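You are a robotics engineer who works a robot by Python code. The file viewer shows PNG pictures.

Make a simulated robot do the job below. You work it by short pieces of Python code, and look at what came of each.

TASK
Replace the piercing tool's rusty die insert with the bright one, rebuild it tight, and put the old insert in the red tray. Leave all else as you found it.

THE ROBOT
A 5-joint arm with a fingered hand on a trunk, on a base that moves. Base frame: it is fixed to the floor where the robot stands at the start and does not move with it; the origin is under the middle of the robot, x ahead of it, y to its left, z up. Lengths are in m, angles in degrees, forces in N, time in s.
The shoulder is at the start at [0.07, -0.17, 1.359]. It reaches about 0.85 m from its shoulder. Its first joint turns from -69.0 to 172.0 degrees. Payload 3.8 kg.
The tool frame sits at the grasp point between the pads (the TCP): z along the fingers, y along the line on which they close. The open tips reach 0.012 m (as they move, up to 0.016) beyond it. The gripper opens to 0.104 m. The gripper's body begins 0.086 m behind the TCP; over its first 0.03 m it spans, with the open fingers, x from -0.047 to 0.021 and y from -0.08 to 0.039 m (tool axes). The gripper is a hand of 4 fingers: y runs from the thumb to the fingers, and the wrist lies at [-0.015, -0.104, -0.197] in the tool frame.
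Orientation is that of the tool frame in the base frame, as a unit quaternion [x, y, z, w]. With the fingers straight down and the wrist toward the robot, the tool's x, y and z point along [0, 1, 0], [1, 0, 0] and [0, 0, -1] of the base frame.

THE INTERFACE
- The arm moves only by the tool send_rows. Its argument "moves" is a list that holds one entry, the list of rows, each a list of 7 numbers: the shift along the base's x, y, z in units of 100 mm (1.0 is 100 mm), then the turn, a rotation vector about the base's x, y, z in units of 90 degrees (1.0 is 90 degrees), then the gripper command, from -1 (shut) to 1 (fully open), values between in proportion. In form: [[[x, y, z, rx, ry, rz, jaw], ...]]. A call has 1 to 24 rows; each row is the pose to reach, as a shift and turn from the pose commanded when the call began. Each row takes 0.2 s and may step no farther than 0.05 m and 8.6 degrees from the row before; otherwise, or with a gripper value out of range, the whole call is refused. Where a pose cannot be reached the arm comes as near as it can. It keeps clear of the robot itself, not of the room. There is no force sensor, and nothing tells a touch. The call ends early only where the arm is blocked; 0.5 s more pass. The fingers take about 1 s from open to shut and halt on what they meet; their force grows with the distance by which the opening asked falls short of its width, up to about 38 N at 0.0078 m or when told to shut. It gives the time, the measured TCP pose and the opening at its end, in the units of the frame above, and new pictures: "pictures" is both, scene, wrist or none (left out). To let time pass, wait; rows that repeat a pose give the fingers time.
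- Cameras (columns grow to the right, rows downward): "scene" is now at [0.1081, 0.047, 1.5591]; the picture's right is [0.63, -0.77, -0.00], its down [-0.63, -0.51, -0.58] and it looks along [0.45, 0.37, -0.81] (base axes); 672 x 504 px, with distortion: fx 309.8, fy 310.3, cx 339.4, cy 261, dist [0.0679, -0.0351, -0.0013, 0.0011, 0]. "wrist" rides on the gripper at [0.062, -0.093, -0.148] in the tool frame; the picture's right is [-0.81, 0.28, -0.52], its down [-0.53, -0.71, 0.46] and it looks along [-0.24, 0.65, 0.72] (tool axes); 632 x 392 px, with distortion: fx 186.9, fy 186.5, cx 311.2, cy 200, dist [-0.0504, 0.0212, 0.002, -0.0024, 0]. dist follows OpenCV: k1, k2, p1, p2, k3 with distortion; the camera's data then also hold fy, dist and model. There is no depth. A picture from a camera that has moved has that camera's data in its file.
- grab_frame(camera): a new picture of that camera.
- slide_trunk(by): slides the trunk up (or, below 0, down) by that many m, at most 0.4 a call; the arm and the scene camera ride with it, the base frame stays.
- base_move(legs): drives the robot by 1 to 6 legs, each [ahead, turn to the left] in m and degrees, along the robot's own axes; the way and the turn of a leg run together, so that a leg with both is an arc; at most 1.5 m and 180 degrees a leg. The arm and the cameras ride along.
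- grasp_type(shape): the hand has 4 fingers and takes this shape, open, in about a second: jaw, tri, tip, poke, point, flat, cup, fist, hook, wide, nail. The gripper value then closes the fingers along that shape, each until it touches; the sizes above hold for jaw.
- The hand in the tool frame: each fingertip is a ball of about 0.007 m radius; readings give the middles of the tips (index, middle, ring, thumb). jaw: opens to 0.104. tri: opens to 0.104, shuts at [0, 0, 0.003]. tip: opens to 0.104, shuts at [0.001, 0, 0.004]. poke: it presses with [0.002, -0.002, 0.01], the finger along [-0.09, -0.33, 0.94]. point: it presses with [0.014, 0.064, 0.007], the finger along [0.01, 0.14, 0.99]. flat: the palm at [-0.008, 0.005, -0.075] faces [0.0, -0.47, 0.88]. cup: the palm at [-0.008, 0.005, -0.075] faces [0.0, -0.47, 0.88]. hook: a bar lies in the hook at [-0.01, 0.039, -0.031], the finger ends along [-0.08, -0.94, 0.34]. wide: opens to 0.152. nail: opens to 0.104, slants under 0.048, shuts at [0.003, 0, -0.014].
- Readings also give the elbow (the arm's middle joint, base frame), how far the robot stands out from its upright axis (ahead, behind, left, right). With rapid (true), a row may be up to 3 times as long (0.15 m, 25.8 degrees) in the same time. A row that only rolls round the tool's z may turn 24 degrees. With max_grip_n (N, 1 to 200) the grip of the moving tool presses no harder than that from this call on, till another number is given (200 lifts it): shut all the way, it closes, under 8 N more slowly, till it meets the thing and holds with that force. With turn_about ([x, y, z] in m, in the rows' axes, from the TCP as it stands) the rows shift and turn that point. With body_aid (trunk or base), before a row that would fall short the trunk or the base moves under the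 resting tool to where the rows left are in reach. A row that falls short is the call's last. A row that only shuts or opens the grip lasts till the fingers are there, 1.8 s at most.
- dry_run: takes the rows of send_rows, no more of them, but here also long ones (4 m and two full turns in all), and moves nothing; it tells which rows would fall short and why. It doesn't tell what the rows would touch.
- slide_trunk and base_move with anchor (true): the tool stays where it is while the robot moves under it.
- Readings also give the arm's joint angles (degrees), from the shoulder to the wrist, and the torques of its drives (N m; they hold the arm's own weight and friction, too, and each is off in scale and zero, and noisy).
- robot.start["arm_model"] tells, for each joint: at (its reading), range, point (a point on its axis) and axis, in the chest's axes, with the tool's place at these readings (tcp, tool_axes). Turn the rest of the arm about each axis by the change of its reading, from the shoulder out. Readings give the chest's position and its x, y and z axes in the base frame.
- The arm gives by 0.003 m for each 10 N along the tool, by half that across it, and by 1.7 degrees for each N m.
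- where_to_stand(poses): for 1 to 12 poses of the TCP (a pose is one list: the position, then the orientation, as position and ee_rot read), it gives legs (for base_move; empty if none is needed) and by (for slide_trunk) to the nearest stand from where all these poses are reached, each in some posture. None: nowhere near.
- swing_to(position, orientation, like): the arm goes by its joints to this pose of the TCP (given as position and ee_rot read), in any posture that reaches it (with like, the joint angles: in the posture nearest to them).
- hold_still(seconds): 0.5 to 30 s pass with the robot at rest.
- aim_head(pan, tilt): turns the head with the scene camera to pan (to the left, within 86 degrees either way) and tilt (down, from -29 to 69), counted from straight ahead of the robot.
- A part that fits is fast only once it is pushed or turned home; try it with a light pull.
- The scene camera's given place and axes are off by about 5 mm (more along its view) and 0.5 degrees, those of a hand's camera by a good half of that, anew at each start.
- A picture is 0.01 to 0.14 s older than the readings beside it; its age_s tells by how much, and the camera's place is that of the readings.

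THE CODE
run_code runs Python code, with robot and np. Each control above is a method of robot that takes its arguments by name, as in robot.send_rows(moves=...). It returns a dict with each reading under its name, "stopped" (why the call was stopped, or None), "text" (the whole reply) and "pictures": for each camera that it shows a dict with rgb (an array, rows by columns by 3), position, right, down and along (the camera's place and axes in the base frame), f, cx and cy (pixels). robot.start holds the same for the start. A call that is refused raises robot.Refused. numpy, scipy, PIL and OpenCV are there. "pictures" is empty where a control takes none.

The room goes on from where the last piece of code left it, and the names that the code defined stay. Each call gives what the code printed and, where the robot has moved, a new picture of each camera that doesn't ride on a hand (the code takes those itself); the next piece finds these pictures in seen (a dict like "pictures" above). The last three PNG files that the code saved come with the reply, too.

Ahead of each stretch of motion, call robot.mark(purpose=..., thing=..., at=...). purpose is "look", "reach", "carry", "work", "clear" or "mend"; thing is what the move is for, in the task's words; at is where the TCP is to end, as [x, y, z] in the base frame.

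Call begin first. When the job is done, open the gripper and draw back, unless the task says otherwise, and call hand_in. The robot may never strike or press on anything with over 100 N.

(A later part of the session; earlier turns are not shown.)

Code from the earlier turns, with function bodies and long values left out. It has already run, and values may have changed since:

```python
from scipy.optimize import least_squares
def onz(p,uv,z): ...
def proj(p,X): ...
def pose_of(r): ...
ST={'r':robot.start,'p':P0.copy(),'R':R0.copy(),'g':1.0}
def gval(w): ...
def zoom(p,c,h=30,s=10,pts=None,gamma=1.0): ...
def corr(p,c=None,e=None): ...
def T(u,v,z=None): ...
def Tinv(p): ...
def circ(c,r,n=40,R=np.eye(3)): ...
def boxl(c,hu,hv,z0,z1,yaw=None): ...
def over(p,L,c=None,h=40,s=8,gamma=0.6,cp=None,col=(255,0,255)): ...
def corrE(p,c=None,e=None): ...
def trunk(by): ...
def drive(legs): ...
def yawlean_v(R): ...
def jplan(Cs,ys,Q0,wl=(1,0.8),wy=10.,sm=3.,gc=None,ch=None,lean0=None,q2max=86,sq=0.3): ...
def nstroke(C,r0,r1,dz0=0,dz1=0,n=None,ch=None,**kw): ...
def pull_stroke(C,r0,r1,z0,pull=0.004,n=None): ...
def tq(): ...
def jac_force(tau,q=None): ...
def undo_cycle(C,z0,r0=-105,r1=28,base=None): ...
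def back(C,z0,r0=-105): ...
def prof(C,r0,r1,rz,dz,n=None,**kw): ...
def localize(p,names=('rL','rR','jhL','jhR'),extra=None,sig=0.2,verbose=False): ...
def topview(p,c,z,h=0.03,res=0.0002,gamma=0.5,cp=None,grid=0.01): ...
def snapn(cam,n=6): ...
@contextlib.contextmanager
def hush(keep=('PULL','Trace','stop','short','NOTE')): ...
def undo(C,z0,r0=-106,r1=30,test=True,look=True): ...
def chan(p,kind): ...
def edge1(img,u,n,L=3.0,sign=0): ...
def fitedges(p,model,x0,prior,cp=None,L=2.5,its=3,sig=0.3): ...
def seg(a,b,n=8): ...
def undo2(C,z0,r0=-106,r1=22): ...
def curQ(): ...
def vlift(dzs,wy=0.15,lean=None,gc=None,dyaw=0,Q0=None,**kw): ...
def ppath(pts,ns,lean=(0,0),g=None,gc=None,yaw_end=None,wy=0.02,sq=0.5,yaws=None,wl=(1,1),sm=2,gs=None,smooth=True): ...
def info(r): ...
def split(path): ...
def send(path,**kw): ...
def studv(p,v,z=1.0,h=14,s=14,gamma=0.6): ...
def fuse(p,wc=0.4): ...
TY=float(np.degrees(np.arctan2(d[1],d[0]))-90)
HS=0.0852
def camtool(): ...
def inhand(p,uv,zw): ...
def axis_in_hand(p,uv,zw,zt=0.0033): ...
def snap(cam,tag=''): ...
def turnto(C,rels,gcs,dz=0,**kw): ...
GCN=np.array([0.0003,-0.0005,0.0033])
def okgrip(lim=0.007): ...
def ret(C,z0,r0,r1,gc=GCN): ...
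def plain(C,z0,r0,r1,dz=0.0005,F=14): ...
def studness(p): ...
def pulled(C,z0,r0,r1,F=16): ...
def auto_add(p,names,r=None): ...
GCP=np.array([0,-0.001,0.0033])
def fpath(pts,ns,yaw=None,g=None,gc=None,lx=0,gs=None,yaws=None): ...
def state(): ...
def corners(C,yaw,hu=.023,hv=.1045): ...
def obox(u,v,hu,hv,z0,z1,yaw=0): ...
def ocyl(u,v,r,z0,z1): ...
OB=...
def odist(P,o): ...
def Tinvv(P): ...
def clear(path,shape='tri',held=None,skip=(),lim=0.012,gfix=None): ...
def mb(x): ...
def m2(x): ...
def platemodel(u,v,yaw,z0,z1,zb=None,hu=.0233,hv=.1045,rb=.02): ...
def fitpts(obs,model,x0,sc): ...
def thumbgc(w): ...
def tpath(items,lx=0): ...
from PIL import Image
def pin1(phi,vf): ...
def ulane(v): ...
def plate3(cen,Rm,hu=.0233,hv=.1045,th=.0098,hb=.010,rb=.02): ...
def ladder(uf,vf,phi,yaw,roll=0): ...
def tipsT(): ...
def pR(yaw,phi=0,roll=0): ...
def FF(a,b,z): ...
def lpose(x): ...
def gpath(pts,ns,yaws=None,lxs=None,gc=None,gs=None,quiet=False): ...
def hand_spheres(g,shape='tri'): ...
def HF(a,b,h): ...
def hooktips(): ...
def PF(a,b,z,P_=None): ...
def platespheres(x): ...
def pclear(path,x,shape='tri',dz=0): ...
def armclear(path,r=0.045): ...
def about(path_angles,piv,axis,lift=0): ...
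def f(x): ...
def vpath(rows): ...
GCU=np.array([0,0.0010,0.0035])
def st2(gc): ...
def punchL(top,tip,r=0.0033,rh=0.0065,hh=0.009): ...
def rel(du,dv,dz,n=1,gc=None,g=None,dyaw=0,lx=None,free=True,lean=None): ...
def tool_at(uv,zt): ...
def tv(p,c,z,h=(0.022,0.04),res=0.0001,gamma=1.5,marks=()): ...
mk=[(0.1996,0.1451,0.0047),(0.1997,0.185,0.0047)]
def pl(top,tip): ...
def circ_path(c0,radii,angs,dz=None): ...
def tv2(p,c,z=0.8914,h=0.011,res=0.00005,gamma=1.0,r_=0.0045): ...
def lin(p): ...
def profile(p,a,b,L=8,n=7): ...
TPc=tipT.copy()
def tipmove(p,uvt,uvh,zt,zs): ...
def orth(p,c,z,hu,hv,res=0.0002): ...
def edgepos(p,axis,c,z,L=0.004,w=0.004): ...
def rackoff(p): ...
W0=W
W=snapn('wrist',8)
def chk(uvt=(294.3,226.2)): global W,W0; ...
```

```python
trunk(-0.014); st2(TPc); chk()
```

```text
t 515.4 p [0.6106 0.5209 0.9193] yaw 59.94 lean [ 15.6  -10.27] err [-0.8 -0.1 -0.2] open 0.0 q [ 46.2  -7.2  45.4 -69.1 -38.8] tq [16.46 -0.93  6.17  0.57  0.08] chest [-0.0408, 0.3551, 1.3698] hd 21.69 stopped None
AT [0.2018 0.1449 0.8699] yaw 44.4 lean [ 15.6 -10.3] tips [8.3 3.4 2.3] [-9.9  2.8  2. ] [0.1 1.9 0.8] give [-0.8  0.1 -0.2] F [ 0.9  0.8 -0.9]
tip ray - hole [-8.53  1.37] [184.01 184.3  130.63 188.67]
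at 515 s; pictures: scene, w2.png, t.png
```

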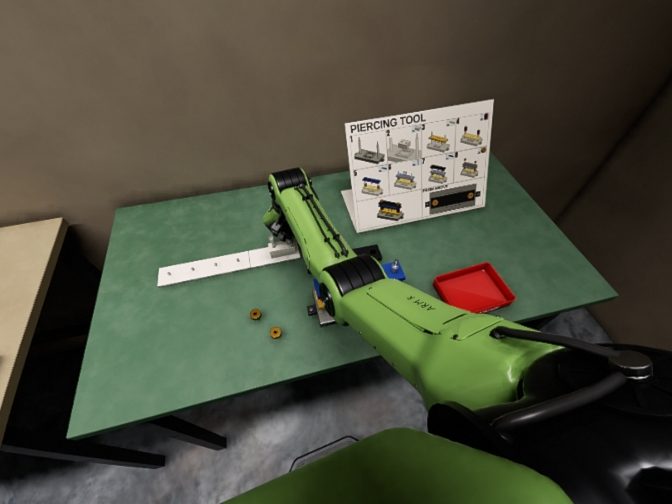

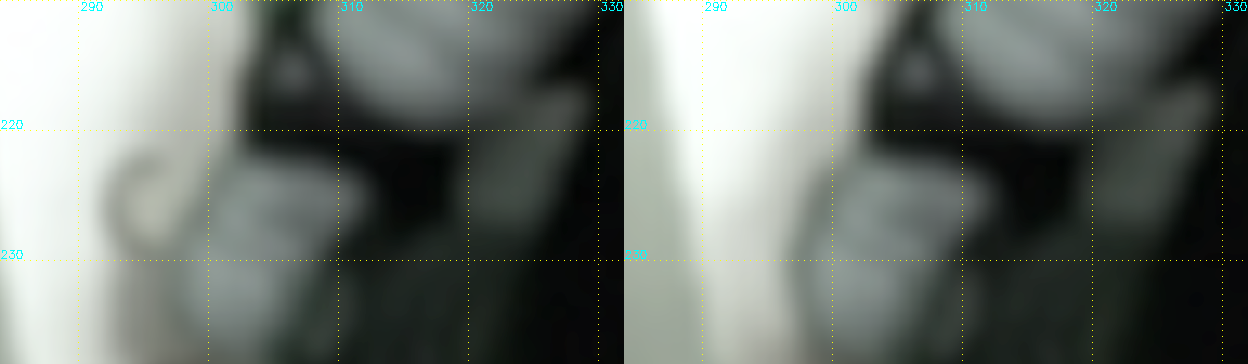

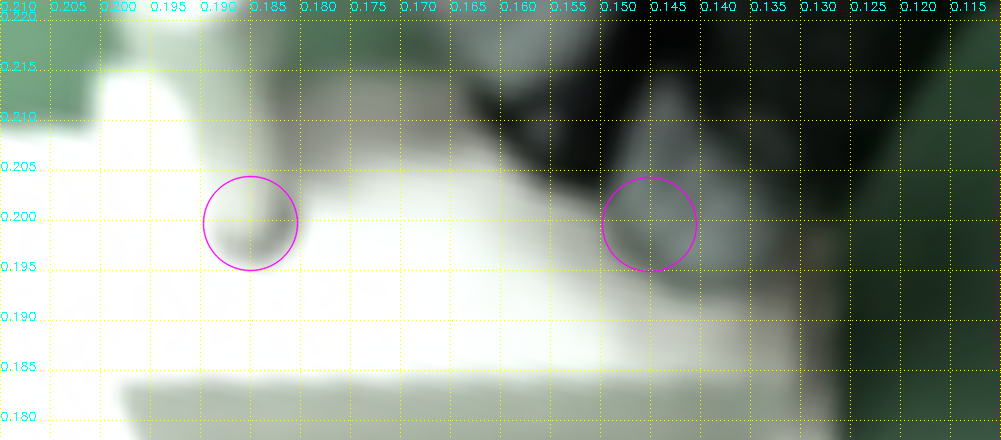

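```python
OB['puL']=('c',0.1997,0.185,0.0075,0.89,0.931)
pth=[(ST['p'],ST['R'],gval(w)) for w in (0.012,0.024,0.034,0.042)]; clear(pth,lim=0.02)
robot.mark(purpose="clear",thing="right punch",at=(ST['p']+[0,0,0.05]).tolist())
send(pth); st2(GCU)
W=snapn('wrist',6)
Image.fromarray(zoom(W,(305,220),(45,35),12,None,0.8)).save('w2.png')
```

```text
clearances mm: {'puL/finger': (np.float64(-0.0), 1), 'rack/finger': (np.float64(7.6), 3)}
t 517.9 p [0.6107 0.5201 0.9201] yaw 59.94 lean [ 15.46 -10.35] err [-0.7 -0.9  0.6] open 0.0417 q [ 46.   -7.1  45.9 -69.3 -38.9] tq [16.11  0.07  6.02  0.46  0.06] chest [-0.0404, 0.3553, 1.3698] hd 21.70 stopped None
AT [0.1904 0.134  0.9165] yaw 44.4 lean [ 15.5 -10.3] tips [ 9.  27.9  4.3] [-8.7 27.9  3.7] [  0.5 -29.2   2.8] give [-0.9 -0.7  0.6] F [ 1.  -0.5 -1.2]
at 518 s; pictures: scene, w2.png
```

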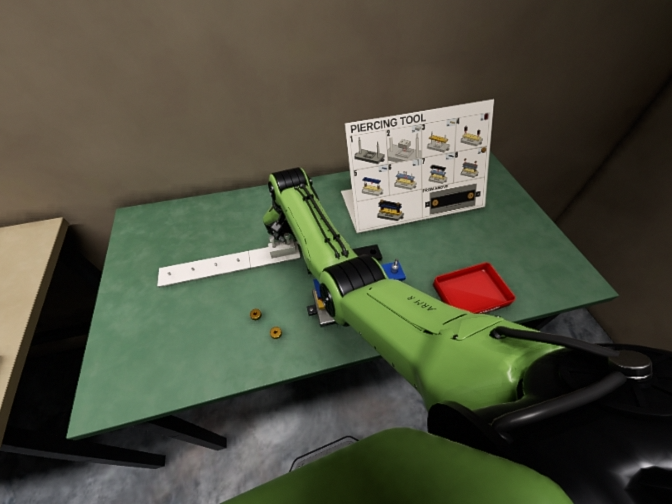

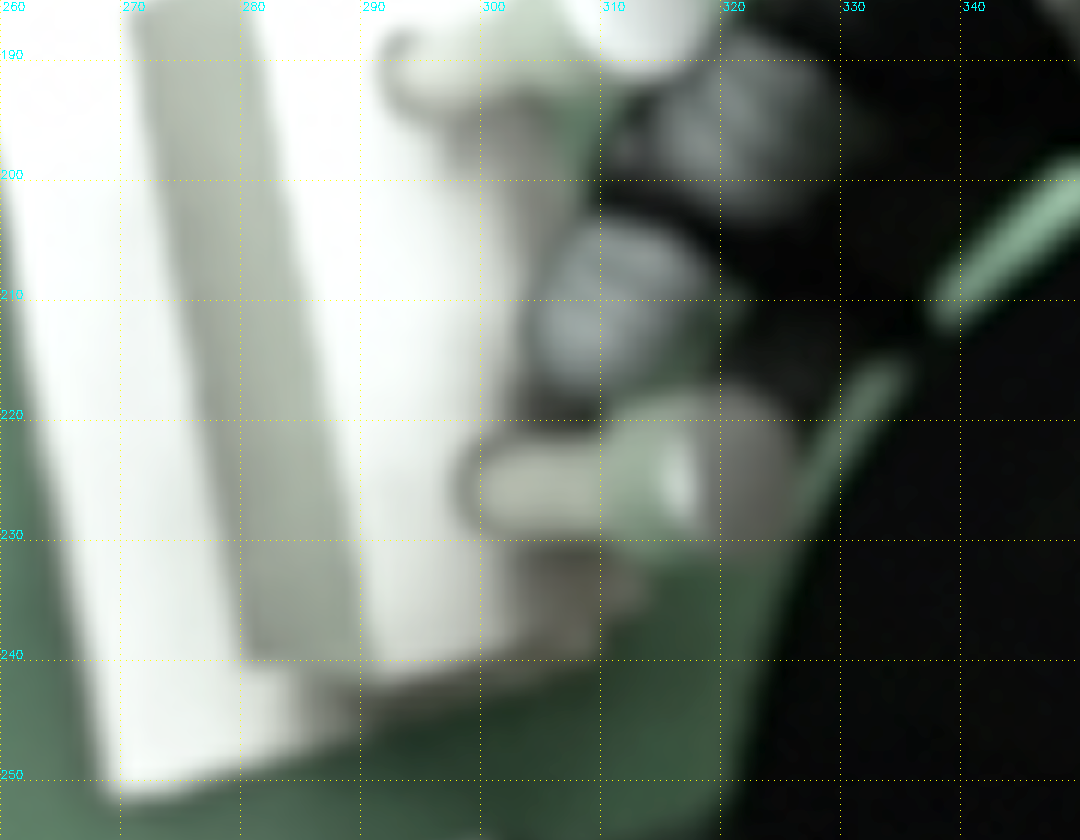

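```python
OB['puR']=('c',0.1996,0.1451,0.0075,0.89,0.931)
g0=ST['p']+ST['R']@GCP; print(Tinv(g0))
robot.mark(purpose="reach",thing="blue plate",at=T(0,0,0.958).tolist())
p1=g0+np.r_[T(0.003,0.001)-T(0,0),0.012]; p2=g0+np.r_[T(0.003,0.001)-T(0,0),0.035]
pth=gpath([p1,p2,T(0.12,0.085,0.985),T(0.02,0.01,0.995),T(0,0,0.980),T(0,0,0.9555)],[1,1,4,5,1,3],yaws=[44.5,44,20,0,0,0],lxs=[15.5,14,6,0,-1,-1],gs=[gval(w) for w in (0.042,0.042,0.05,0.06,0.06,0.06)])
clear(pth,lim=0.015); armclear(pth)
```

```text
[0.19   0.1334 0.9166]
yaw [44.5 44.  38.  32.  26.  20.  16.  12.   8.   4.  -0.  -0.  -0.  -0.  -0. ] lx [15.5 14.  12.  10.   8.   6.   4.8  3.6  2.4  1.2 -0.  -1.  -1.  -1.  -1. ] ly [-10.4 -11.   -9.5  -7.9  -6.3  -4.6  -4.   -3.4  -2.8  -2.2  -1.6  -2.6  -2.5  -2.4  -2.3] q [ -0.   7. 122. -84.   8.]
clearances mm: {'puR/finger': (np.float64(0.6), 0), 'puL/finger': (np.float64(2.9), 0), 'blue/thumb': (np.float64(5.5), 14), 'blue/finger': (np.float64(7.5), 14), 'rack/finger': (np.float64(13.6), 0)}
forearm (np.float64(0.1056), 'studL', 3)
at 518 s; pictures: none, as the robot has not moved
```

```python
p1=g0+np.r_[T(0.0045,0.001)-T(0,0),0.008]; p2=g0+np.r_[T(0.0045,0.001)-T(0,0),0.035]
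pth=gpath([p1,p2,T(0.12,0.085,0.985),T(0.02,0.01,0.995),T(0,0,0.980),T(0,0,0.9550)],[1,2,4,5,1,3],yaws=[44.5,44,20,0,0,0],lxs=[15.5,14,6,0,-1,-1],gs=[gval(w) for w in (0.042,0.042,0.05,0.06,0.06,0.06)],quiet=True)
clear(pth,lim=0.015); send(pth); t0=tq(); st2(GCP)
W=snapn('wrist',4)
Image.fromarray(over(W,platemodel(0,0,0,0.9495,0.9595,hu=0.0235),c=(300,235),h=(125,85),s=5,gamma=0.7,cp=corrE(W))).save('w.png')
```

```text
clearances mm: {'puR/finger': (np.float64(0.9), 0), 'puL/finger': (np.float64(3.4), 0), 'blue/thumb': (np.float64(5.5), 15), 'blue/finger': (np.float64(7.5), 15), 'rack/finger': (np.float64(11.6), 0)}
t 521.4 p [0.4619 0.34   0.9578] yaw 15.70 lean [-0.68 -2.22] err [-2.6 -0.1 -0.5] open 0.0596 q [ -0.3   7.  121.6 -84.1   7.8] tq [5.49 3.53 5.9  0.73 0.09] chest [-0.0408, 0.3549, 1.3698] hd 21.69 stopped None
AT [-0.0025  0.0006  0.9545] yaw 0.2 lean [-0.7 -2.2] tips [ 9.  36.9  3.4] [-9.3 37.4  3.2] [ -0.1 -37.3   3.8] give [-2.5  0.6 -0.5] F [0. 0. 0.]
at 521 s; pictures: scene, w.png
```

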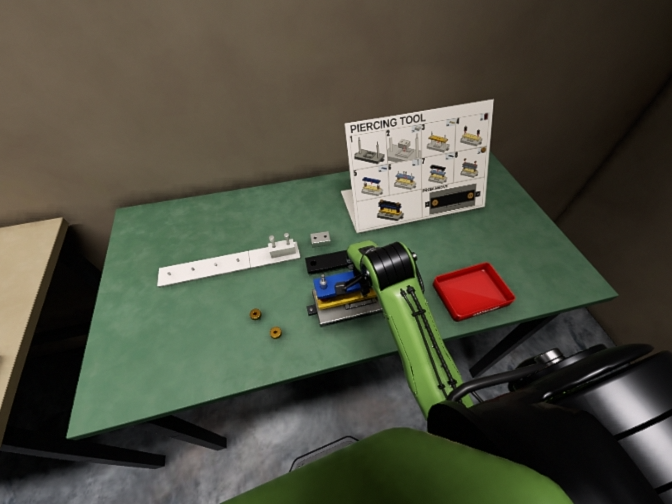

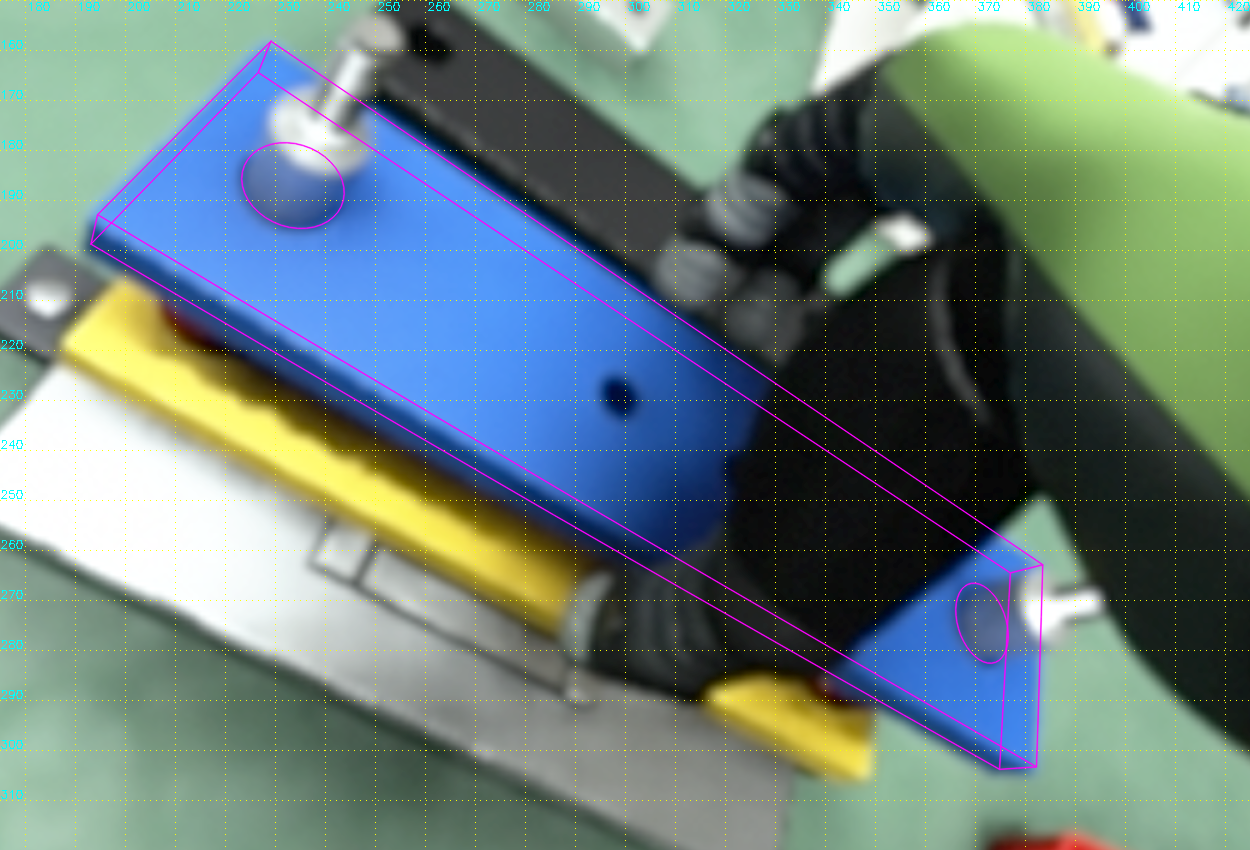

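```python
p1=rel(2.0,0,0.3,1,GCP,free=False); send([(p1[0][0],p1[0][1],gval(0.052))]+[(p1[0][0],p1[0][1],-1.)]*3,max_grip_n=20); st2(GCP); print(ST['r']['opening'])
WB0=snapn('wrist',6); GRB=(ST['p'].copy(),ST['R'].copy(),pose_of(ST['r']))
robot.mark(purpose="carry",thing="blue plate (off the pillars, onto the black plate)",at=T(0.1275,0.004,0.882).tolist())
trunk(0.015); st2(GCP); print(ST['r']['opening'])
W=snapn('wrist',4)
Image.fromarray(zoom(W,(300,235),(125,85),5,None,0.7)).save('w.png')
```

```text
yaw -0.0 lean [-1.  -2.3] q [  0.   7. 121. -84.   8.]
t 523.7 p [0.4648 0.341  0.9571] yaw 15.70 lean [-0.68 -2.22] err [-1.6  0.3 -1.5] open 0.0391 q [  0.1   6.9 121.3 -84.2   7.7] tq [5.83 3.   6.01 0.62 0.12] chest [-0.0406, 0.3551, 1.3698] hd 21.69 stopped None
AT [0.0005 0.0007 0.9538] yaw 0.2 lean [-0.7 -2.2] tips [ 7.4 25.4  4. ] [-9.  25.4  4. ] [  0.1 -30.5   2.7] give [-1.5  0.7 -1.5] F [-1.   0.9  0.6]
0.0391
t 524.4 p [0.4658 0.3407 0.9689] yaw 15.70 lean [-0.51 -2.2 ] err [-0.6  0.  -4.7] open 0.0382 q [ -0.2   6.9 121.  -83.6   7.7] tq [8.43 2.49 8.68 1.39 0.14] chest [-0.0391, 0.355, 1.3849] hd 21.69 stopped None
AT [0.0014 0.0002 0.9656] yaw 0.2 lean [-0.5 -2.2] tips [ 7.4 25.4  4. ] [-9.  25.4  4. ] [  0.1 -30.5   2.7] give [-0.6  0.2 -4.7] F [-1.6  1.6  7.7]
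0.0382
at 524 s; pictures: scene, w.png
```

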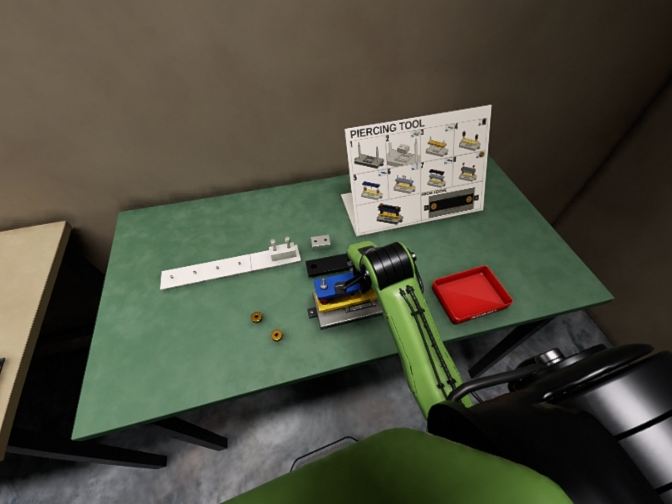

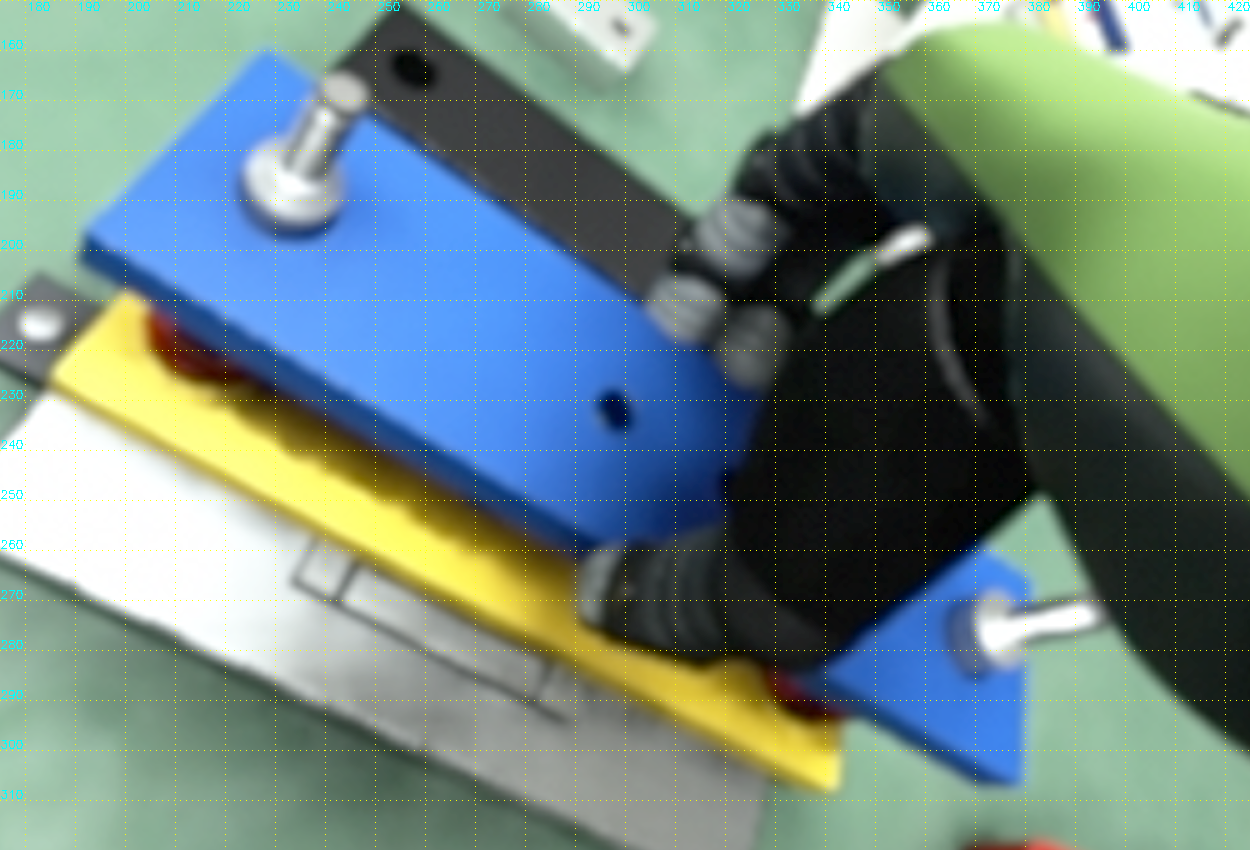

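```python
trunk(0.068); st2(GCP); print(ST['r']['opening'])
W=snapn('wrist',6); S=snapn('scene',6); WB1=W
Image.fromarray(zoom(W,(295,245),(120,85),5,None,0.7)).save('w.png')
Image.fromarray(zoom(S,(350,305),(55,45),10,None,0.6)).save('s.png')
```

```text
t 525.8 p [0.465  0.3413 1.0393] yaw 15.70 lean [-0.51 -2.2 ] err [-1.4  0.6 -2.3] open 0.038 q [  0.1   6.9 121.2 -84.1   7.7] tq [9.72 2.96 9.31 1.55 0.19] chest [-0.0392, 0.3556, 1.4529] hd 21.69 stopped None
AT [0.0008 0.001  1.036 ] yaw 0.2 lean [-0.5 -2.2] tips [ 8.1 25.1  4.3] [-9.  25.4  4. ] [ -0.1 -31.9   3. ] give [-1.2  1.  -2.3] F [-1.3  1.3  9.8]
0.038
at 526 s; pictures: scene, w.png, s.png
```

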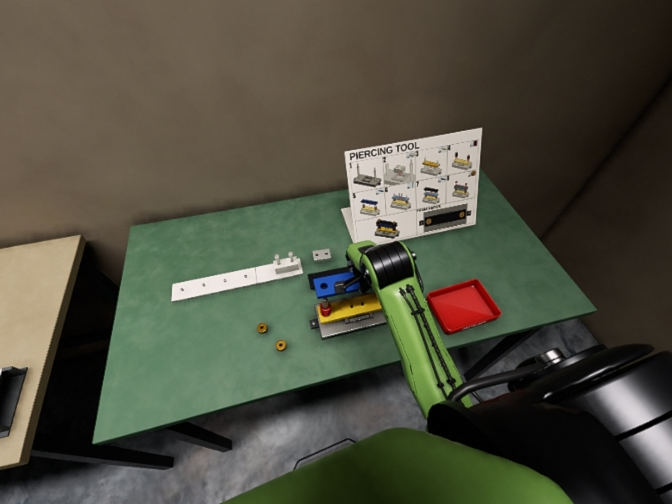

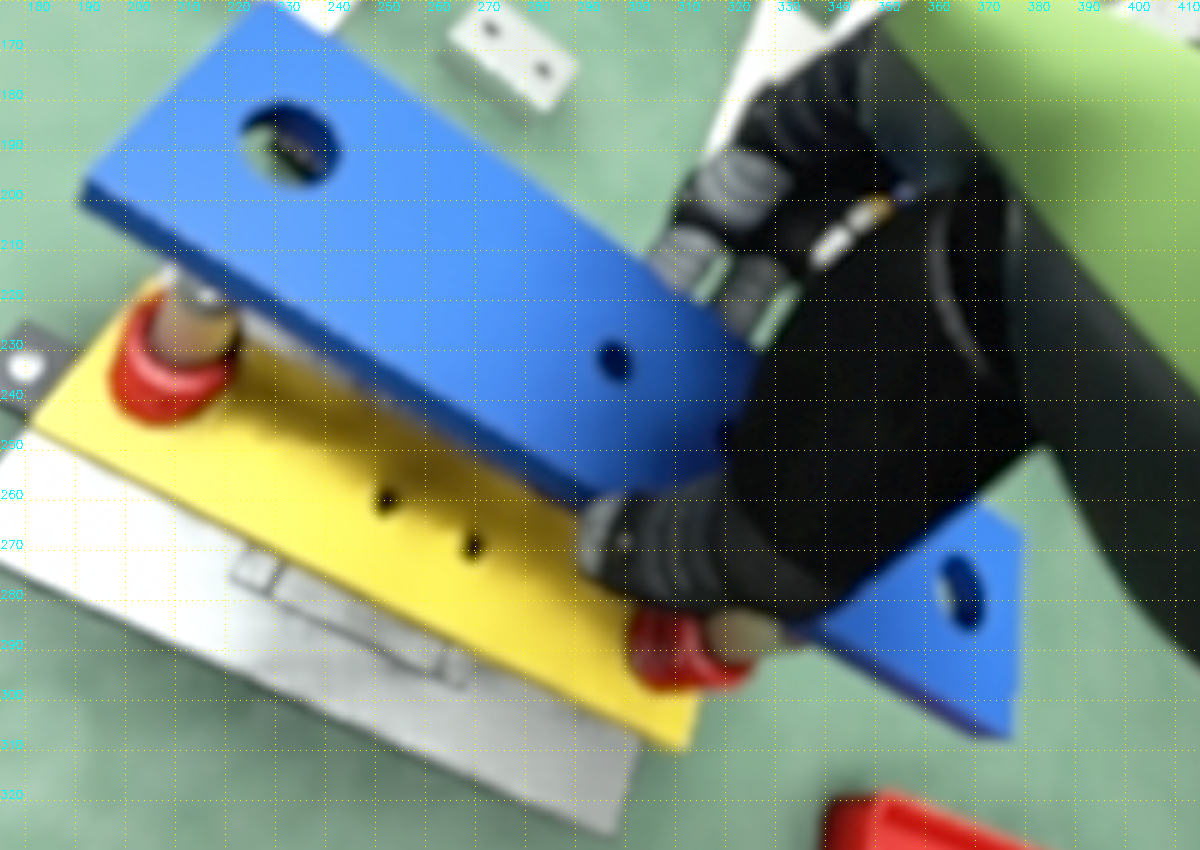

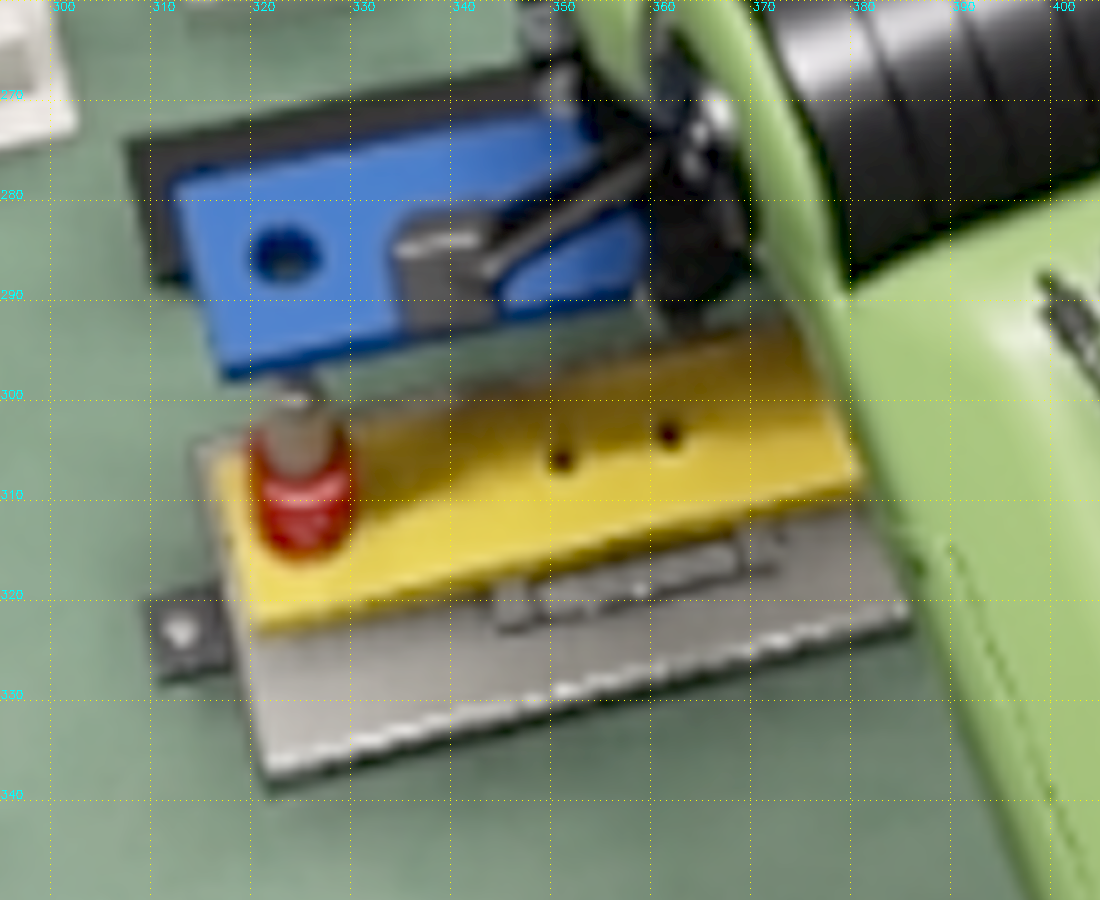

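```python
cp=corrE(W); cs=corrE(S)
L=[]
for s_ in (1,-1): L+=[circ(T(0,s_*HS,z),0.014) for z in (0.907,0.9495)]+[circ(T(0,s_*HS,0.9495),0.008),circ(T(0,s_*HS,0.978),0.008)]
L+=boxl(T(0,0),.0235,.1045,0.897,0.907,TY)[:0]+platemodel(0,0,0,0.897,0.907,hu=0.0235)[:2]+[circ(T(0,0.015,0.907),0.0045),circ(T(0,-0.015,0.907),0.0045)]
L+=platemodel(-0.001,0.001,0.2,1.0315,1.0415,hu=0.0235)
Image.fromarray(np.hstack([over(W,L,c=(212,215),h=(38,45),s=9,gamma=0.7,cp=cp),over(W,L,c=(340,280),h=(45,45),s=9,gamma=0.7,cp=cp)])).save('w.png')
Image.fromarray(over(S,L,c=(335,305),h=(32,28),s=16,gamma=0.6,cp=cs)).save('s.png')
```

```text
at 526 s; pictures: w.png, s.png
```

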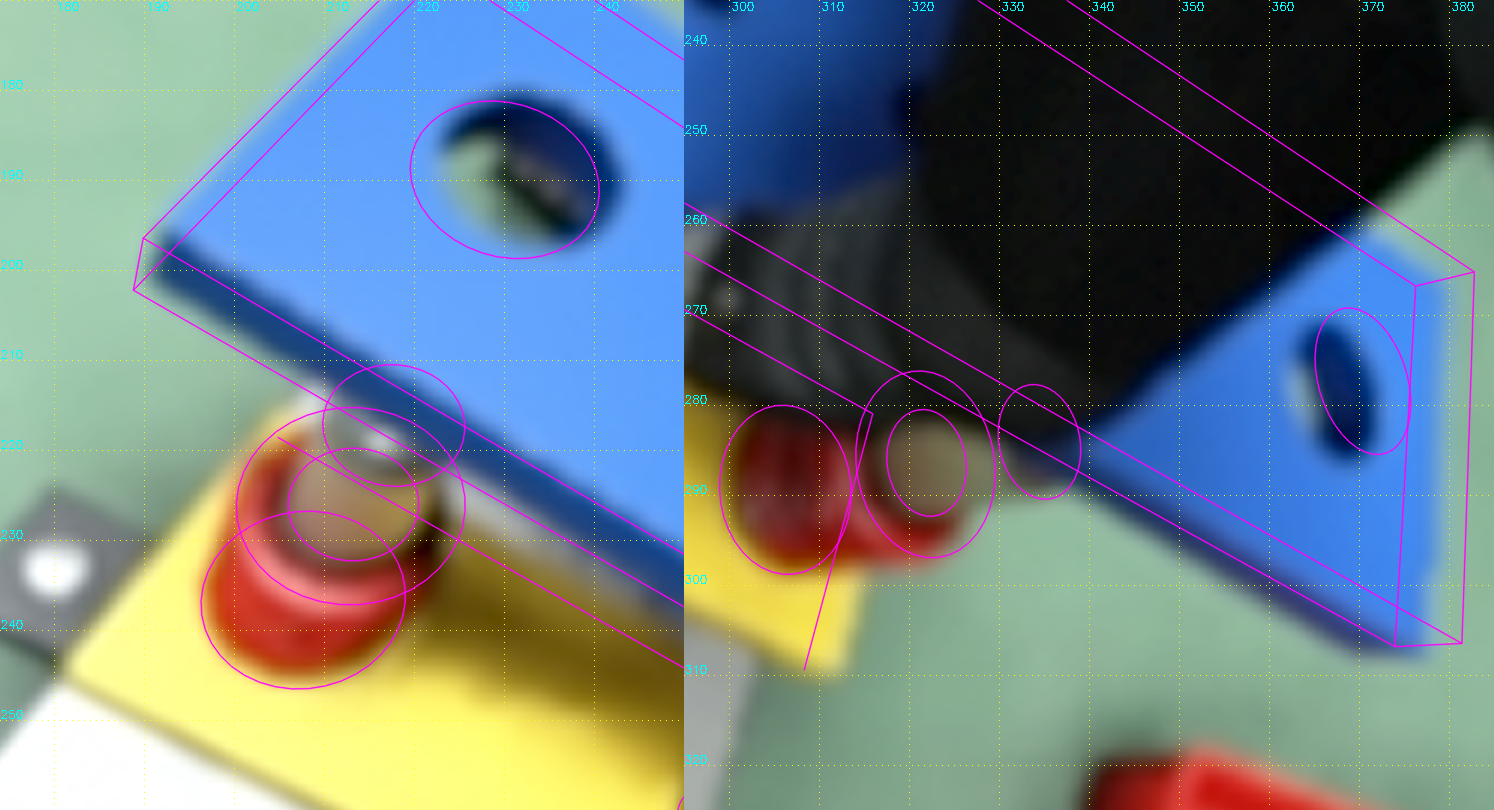

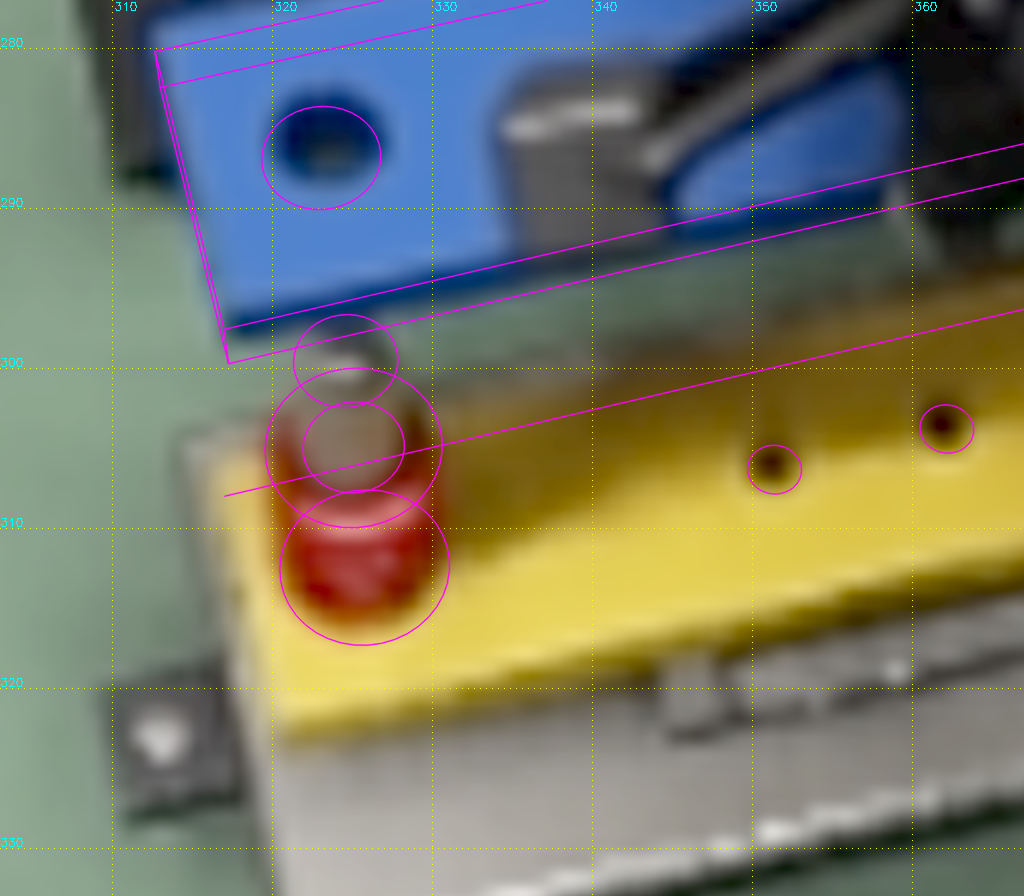

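```python
Image.fromarray(np.vstack([np.hstack([zoom(p,(215,185),(32,28),8,None,0.7),zoom(p,(300,235),(22,28),8,None,0.7),zoom(p,(362,283),(25,28),8,None,0.7)]) for p in (WB0,WB1)])).save('w.png')
```

```text
at 526 s; pictures: w.png
```

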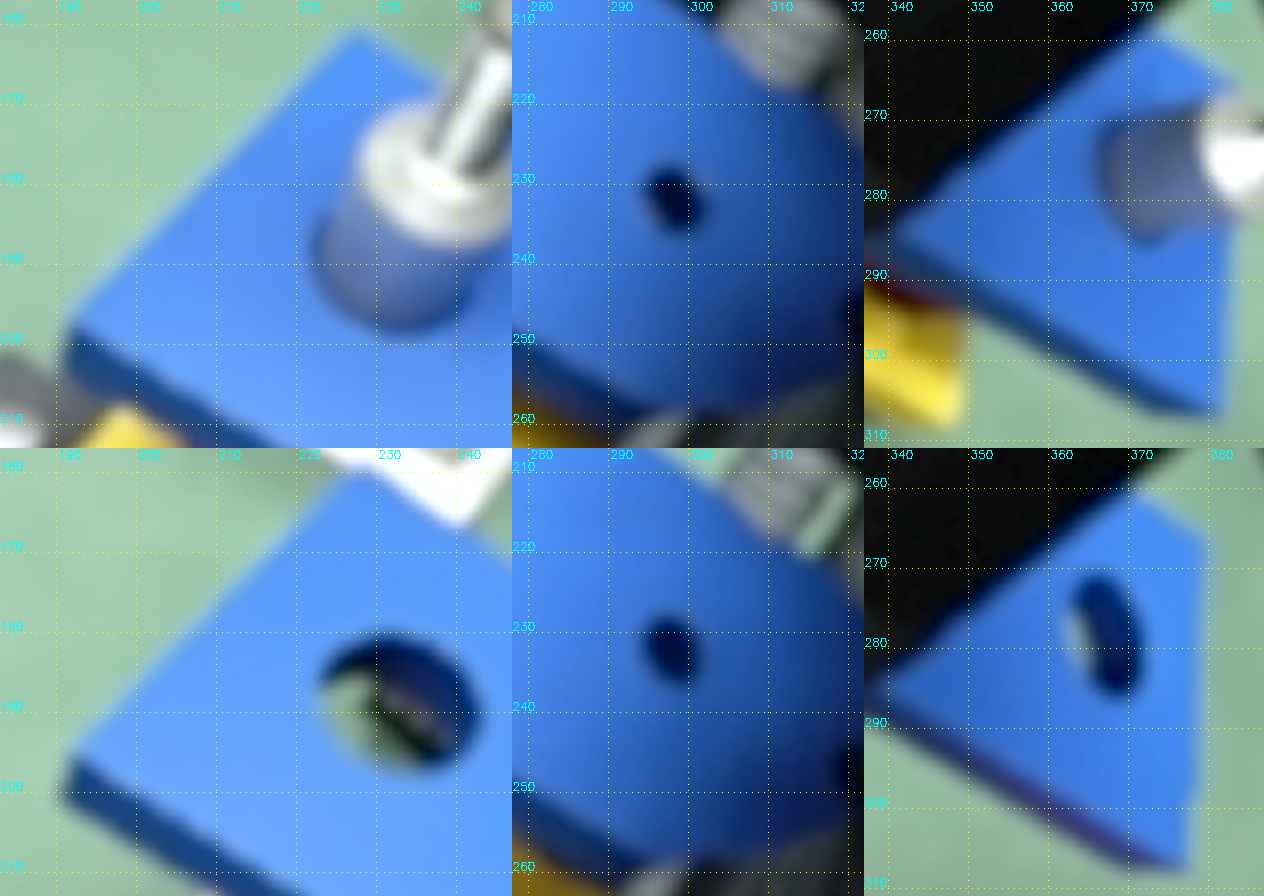

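```python
del OB['blue']; OB['sprL']=('c',0,HS,0.0135,0.9,0.948); OB['sprR']=('c',0,-HS,0.0135,0.9,0.948)
heldP=np.array([[x,y,0.004,0.006] for x in np.linspace(-.1,.1,21) for y in (-.019,.017)])
pth=gpath([T(0.045,0.002,1.036),T(0.10,0.004,1.005),T(0.129,0.004,0.9635)],[3,2,3],yaws=[0,0.5,0.5],lxs=-1)
clear(pth,held=heldP,gfix=gval(0.046),lim=0.02)
ST_=dict(ST); ST['p'],ST['R']=pth[-1][:2]; clear([(pth[-1][0]+[0,0,-z],pth[-1][1],-1.) for z in (0.02,0.04,0.06,0.085)],held=heldP,gfix=gval(0.046),lim=0.02); ST.update(ST_)
send(pth); st2(GCP); assert ST['r']['opening']>0.035; t0=tq()
trunk(-0.080); st2(GCP)
W=snapn('wrist',4)
Image.fromarray(zoom(W,(295,235),(125,90),5,None,0.7)).save('w.png')
```

```text
yaw [-0.  -0.  -0.   0.2  0.5  0.5  0.5  0.5] lx [-1. -1. -1. -1. -1. -1. -1. -1.] ly [-2.3 -2.3 -2.3 -2.3 -2.3 -2.2 -2.1 -2. ] q [ 18.   5.  83. -63.   5.]
clearances mm: {}
clearances mm: {'black/HELD': (np.float64(-5.6), 3), 'black/thumb': (np.float64(-1.1), 3), 'black/finger': (np.float64(2.5), 3), 'table/HELD': (np.float64(14.4), 3), 'table/finger': (np.float64(17.5), 3), 'table/thumb': (np.float64(17.8), 3)}
t 528.3 p [0.5856 0.3789 0.9643] yaw 16.36 lean [-0.53 -2.04] err [-2.1  0.4 -2.5] open 0.0367 q [ 17.5   5.3  83.  -63.1   4.8] tq [15.68  2.43  9.71  1.57  0.09] chest [-0.0388, 0.3557, 1.4529] hd 21.69 stopped None
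AT [0.1271 0.005  0.961 ] yaw 0.9 lean [-0.5 -2. ] tips [ 9.1 26.1  4.2] [-9.  25.4  4. ] [ -0.1 -31.9   3. ] give [-1.9  1.  -2.5] F [-1.2  1.1 13.6]
t 529.8 p [0.5869 0.3801 0.8879] yaw 16.27 lean [-0.69 -2.06] err [-0.8  1.6  1.1] open 0.0369 q [ 17.6   5.3  83.4 -63.6   4.8] tq [13.61  3.11  8.45  1.29  0.09] chest [-0.0397, 0.3546, 1.373] hd 21.69 stopped None
AT [0.1286 0.0058 0.8846] yaw 0.8 lean [-0.7 -2.1] tips [ 9.  25.1  4.1] [-7.5 25.   4.6] [ -0.1 -31.9   3. ] give [-0.3  1.8  1.1] F [ 0.8 -0.7 -3.7]
at 530 s; pictures: scene, w.png
```

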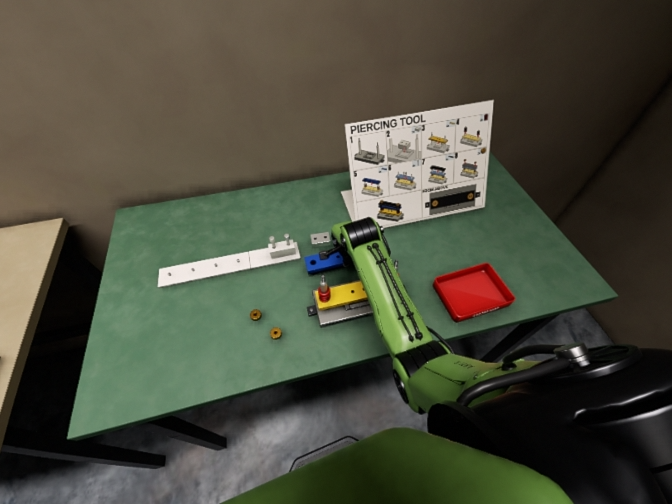

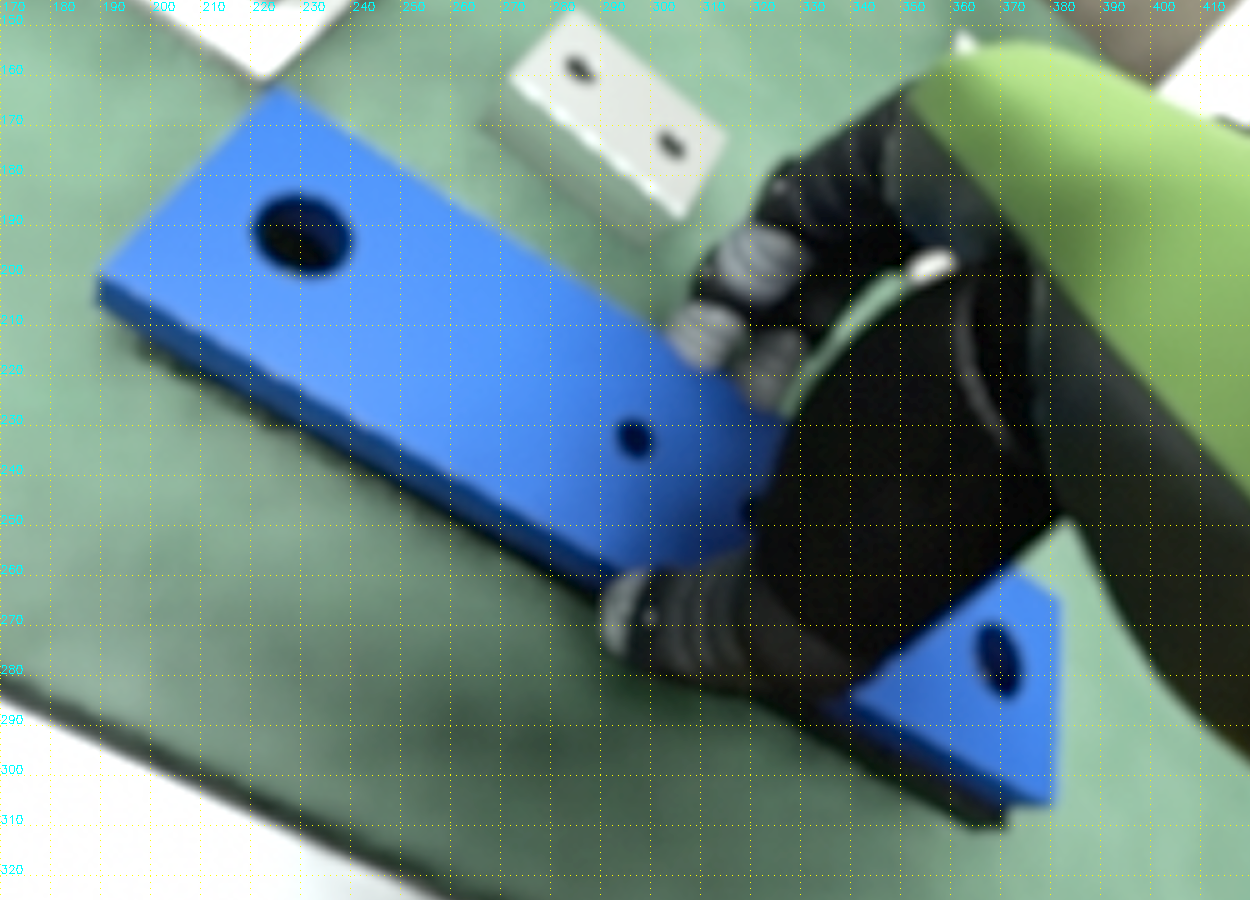

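```python
trunk(-0.002); st2(GCP); GRB2=(ST['p'].copy(),ST['R'].copy(),pose_of(ST['r']))
robot.mark(purpose="clear",thing="blue plate",at=T(0.128,0.005,0.92).tolist())
send([(ST['p'],ST['R'],gval(0.05)),(ST['p'],ST['R'],gval(0.06))]); st2(GCP)
W=snapn('wrist',6); WB2=W; cp=corrE(W)
def fitplate(p,pts,x0,fixz=None):
    cp=corrE(p)
    def f(x): return np.r_[np.concatenate([proj(cp,T(x[0],x[1],x[2])+pR(x[3],x[4],0)@np.array(l))[0]-u for u,l in pts]),x[4]/2]
    s=least_squares(f,x0,x_scale=[.001,.001,.001,1,1]); print(s.x.round(4),s.fun.round(1)); return s.x
Image.fromarray(np.hstack([zoom(W,(215,188),(32,30),8,None,0.7),zoom(W,(300,235),(22,30),8,None,0.7),zoom(W,(362,285),(25,30),8,None,0.7)])).save('w.png')
```

```text
t 530.4 p [0.5869 0.38   0.8876] yaw 16.37 lean [-0.85 -2.09] err [-0.8  1.5  2.8] open 0.0372 q [ 17.6   5.3  83.2 -63.4   4.8] tq [11.8   3.32  6.45  0.73  0.16] chest [-0.0406, 0.355, 1.3713] hd 21.69 stopped None
AT [0.1286 0.0057 0.8843] yaw 0.9 lean [-0.8 -2.1] tips [ 9.  25.1  4.1] [-7.5 25.   4.6] [ -0.1 -31.9   3. ] give [-0.4  1.7  2.8] F [ 1.1 -0.7 -8.4]
t 532.4 p [0.585  0.3797 0.8843] yaw 16.27 lean [-0.78 -1.99] err [-2.7  1.2 -0.5] open 0.0606 q [ 17.5   5.2  82.8 -62.9   4.8] tq [11.    3.13  6.32  0.79  0.05] chest [-0.041, 0.355, 1.3712] hd 21.69 stopped None
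AT [0.1267 0.0059 0.881 ] yaw 0.8 lean [-0.8 -2. ] tips [ 7.3 36.7  3.4] [-9.1 36.5  4.4] [ -0.8 -38.2   2.6] give [-2.3  1.9 -0.5] F [ 1.4 -0.8 -9.4]
at 532 s; pictures: scene, w.png
```

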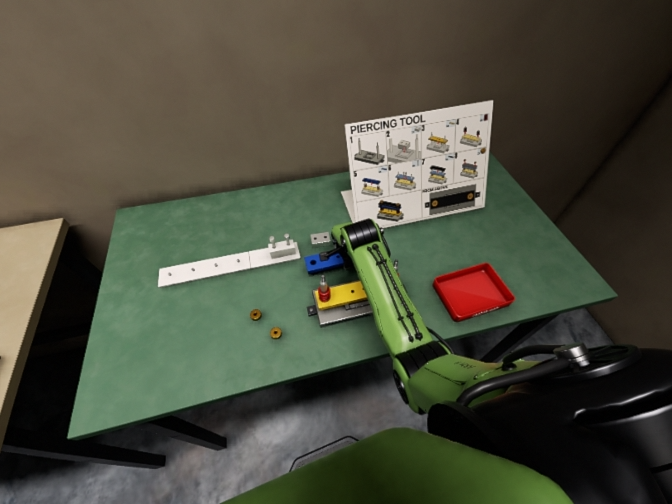

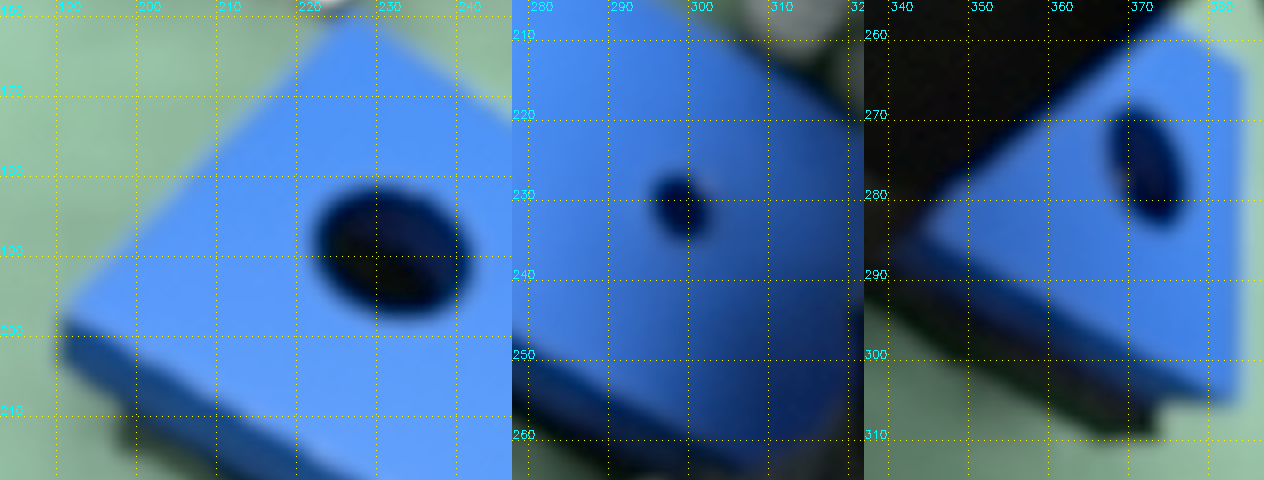

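```python
BLU=fitplate(W,[((232,189.4),(0,HS,0)),((372.3,275.8),(0,-HS,0)),((299,230.7),(0,0.015,0))],[0.127,0.005,0.888,0,0])
OB['black']=('b',0.1275,0.004,0.025,0.106,0.85,0.89,0)
robot.mark(purpose="reach",thing="left spring",at=T(0,HS,0.941).tolist())
r=ppath([T(0.125,0.008,0.925),T(0.085,0.05,1.01),T(0.02,0.08,1.032),T(0,HS,1.02)],[2,3,2,1],lean=(0,0),gc=GCN,g=gval(0.044)); info(r); clear(r['path'],lim=0.015)
send(r['path']); st2(GCN)
W=snapn('wrist',4); cp=corrE(W)
L=[circ(T(0,HS,z),0.013) for z in (0.909,0.945)]+[circ(T(0,HS,0.978),0.008),circ(T(0,HS,1.002),0.004)]+[circ(T(0,-HS,z),0.013) for z in (0.909,0.945)]+[circ(T(0,-HS,0.978),0.008),circ(T(0,-HS,1.002),0.004)]
Image.fromarray(over(W,L,c=(320,275),h=(70,55),s=8,gamma=0.7,cp=cp)).save('w.png')
```

```text
[ 0.126   0.0055  0.8862  1.2037 -0.0204] [ 0.  -0.   0.  -0.  -0.   0.1 -0. ]
yaw [ 1. -0. -0.  1.  3.  5.  9. 13. 16.] 
lean [2.3 1.8 1.5 1.  0.5 0.4 0.1 0.3 0. ] end [ 0.03 -0.  ] [  9.  -6. 126. -99. -10.] rot 4.2 step 0.037
clearances mm: {'black/thumb': (np.float64(2.9), 0), 'black/finger': (np.float64(5.5), 0)}
t 534.5 p [0.439  0.4244 1.0207] yaw 31.18 lean [0.08 0.61] err [-2.4  2.5 -2.6] open 0.044 q [  8.2  -7.  126.1 -98.1 -10.7] tq [ 7.44 -1.25  5.5   0.62  0.11] chest [-0.0408, 0.355, 1.3713] hd 21.69 stopped None
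AT [-0.0017  0.0883  1.0174] yaw 15.7 lean [0.1 0.6] tips [ 7.4 28.5  4. ] [-9.1 29.   4.3] [  0.  -29.6   3.9] give [-1.6  3.1 -2.6] F [ -2.1   8.  -15. ]
at 534 s; pictures: scene, w.png
```

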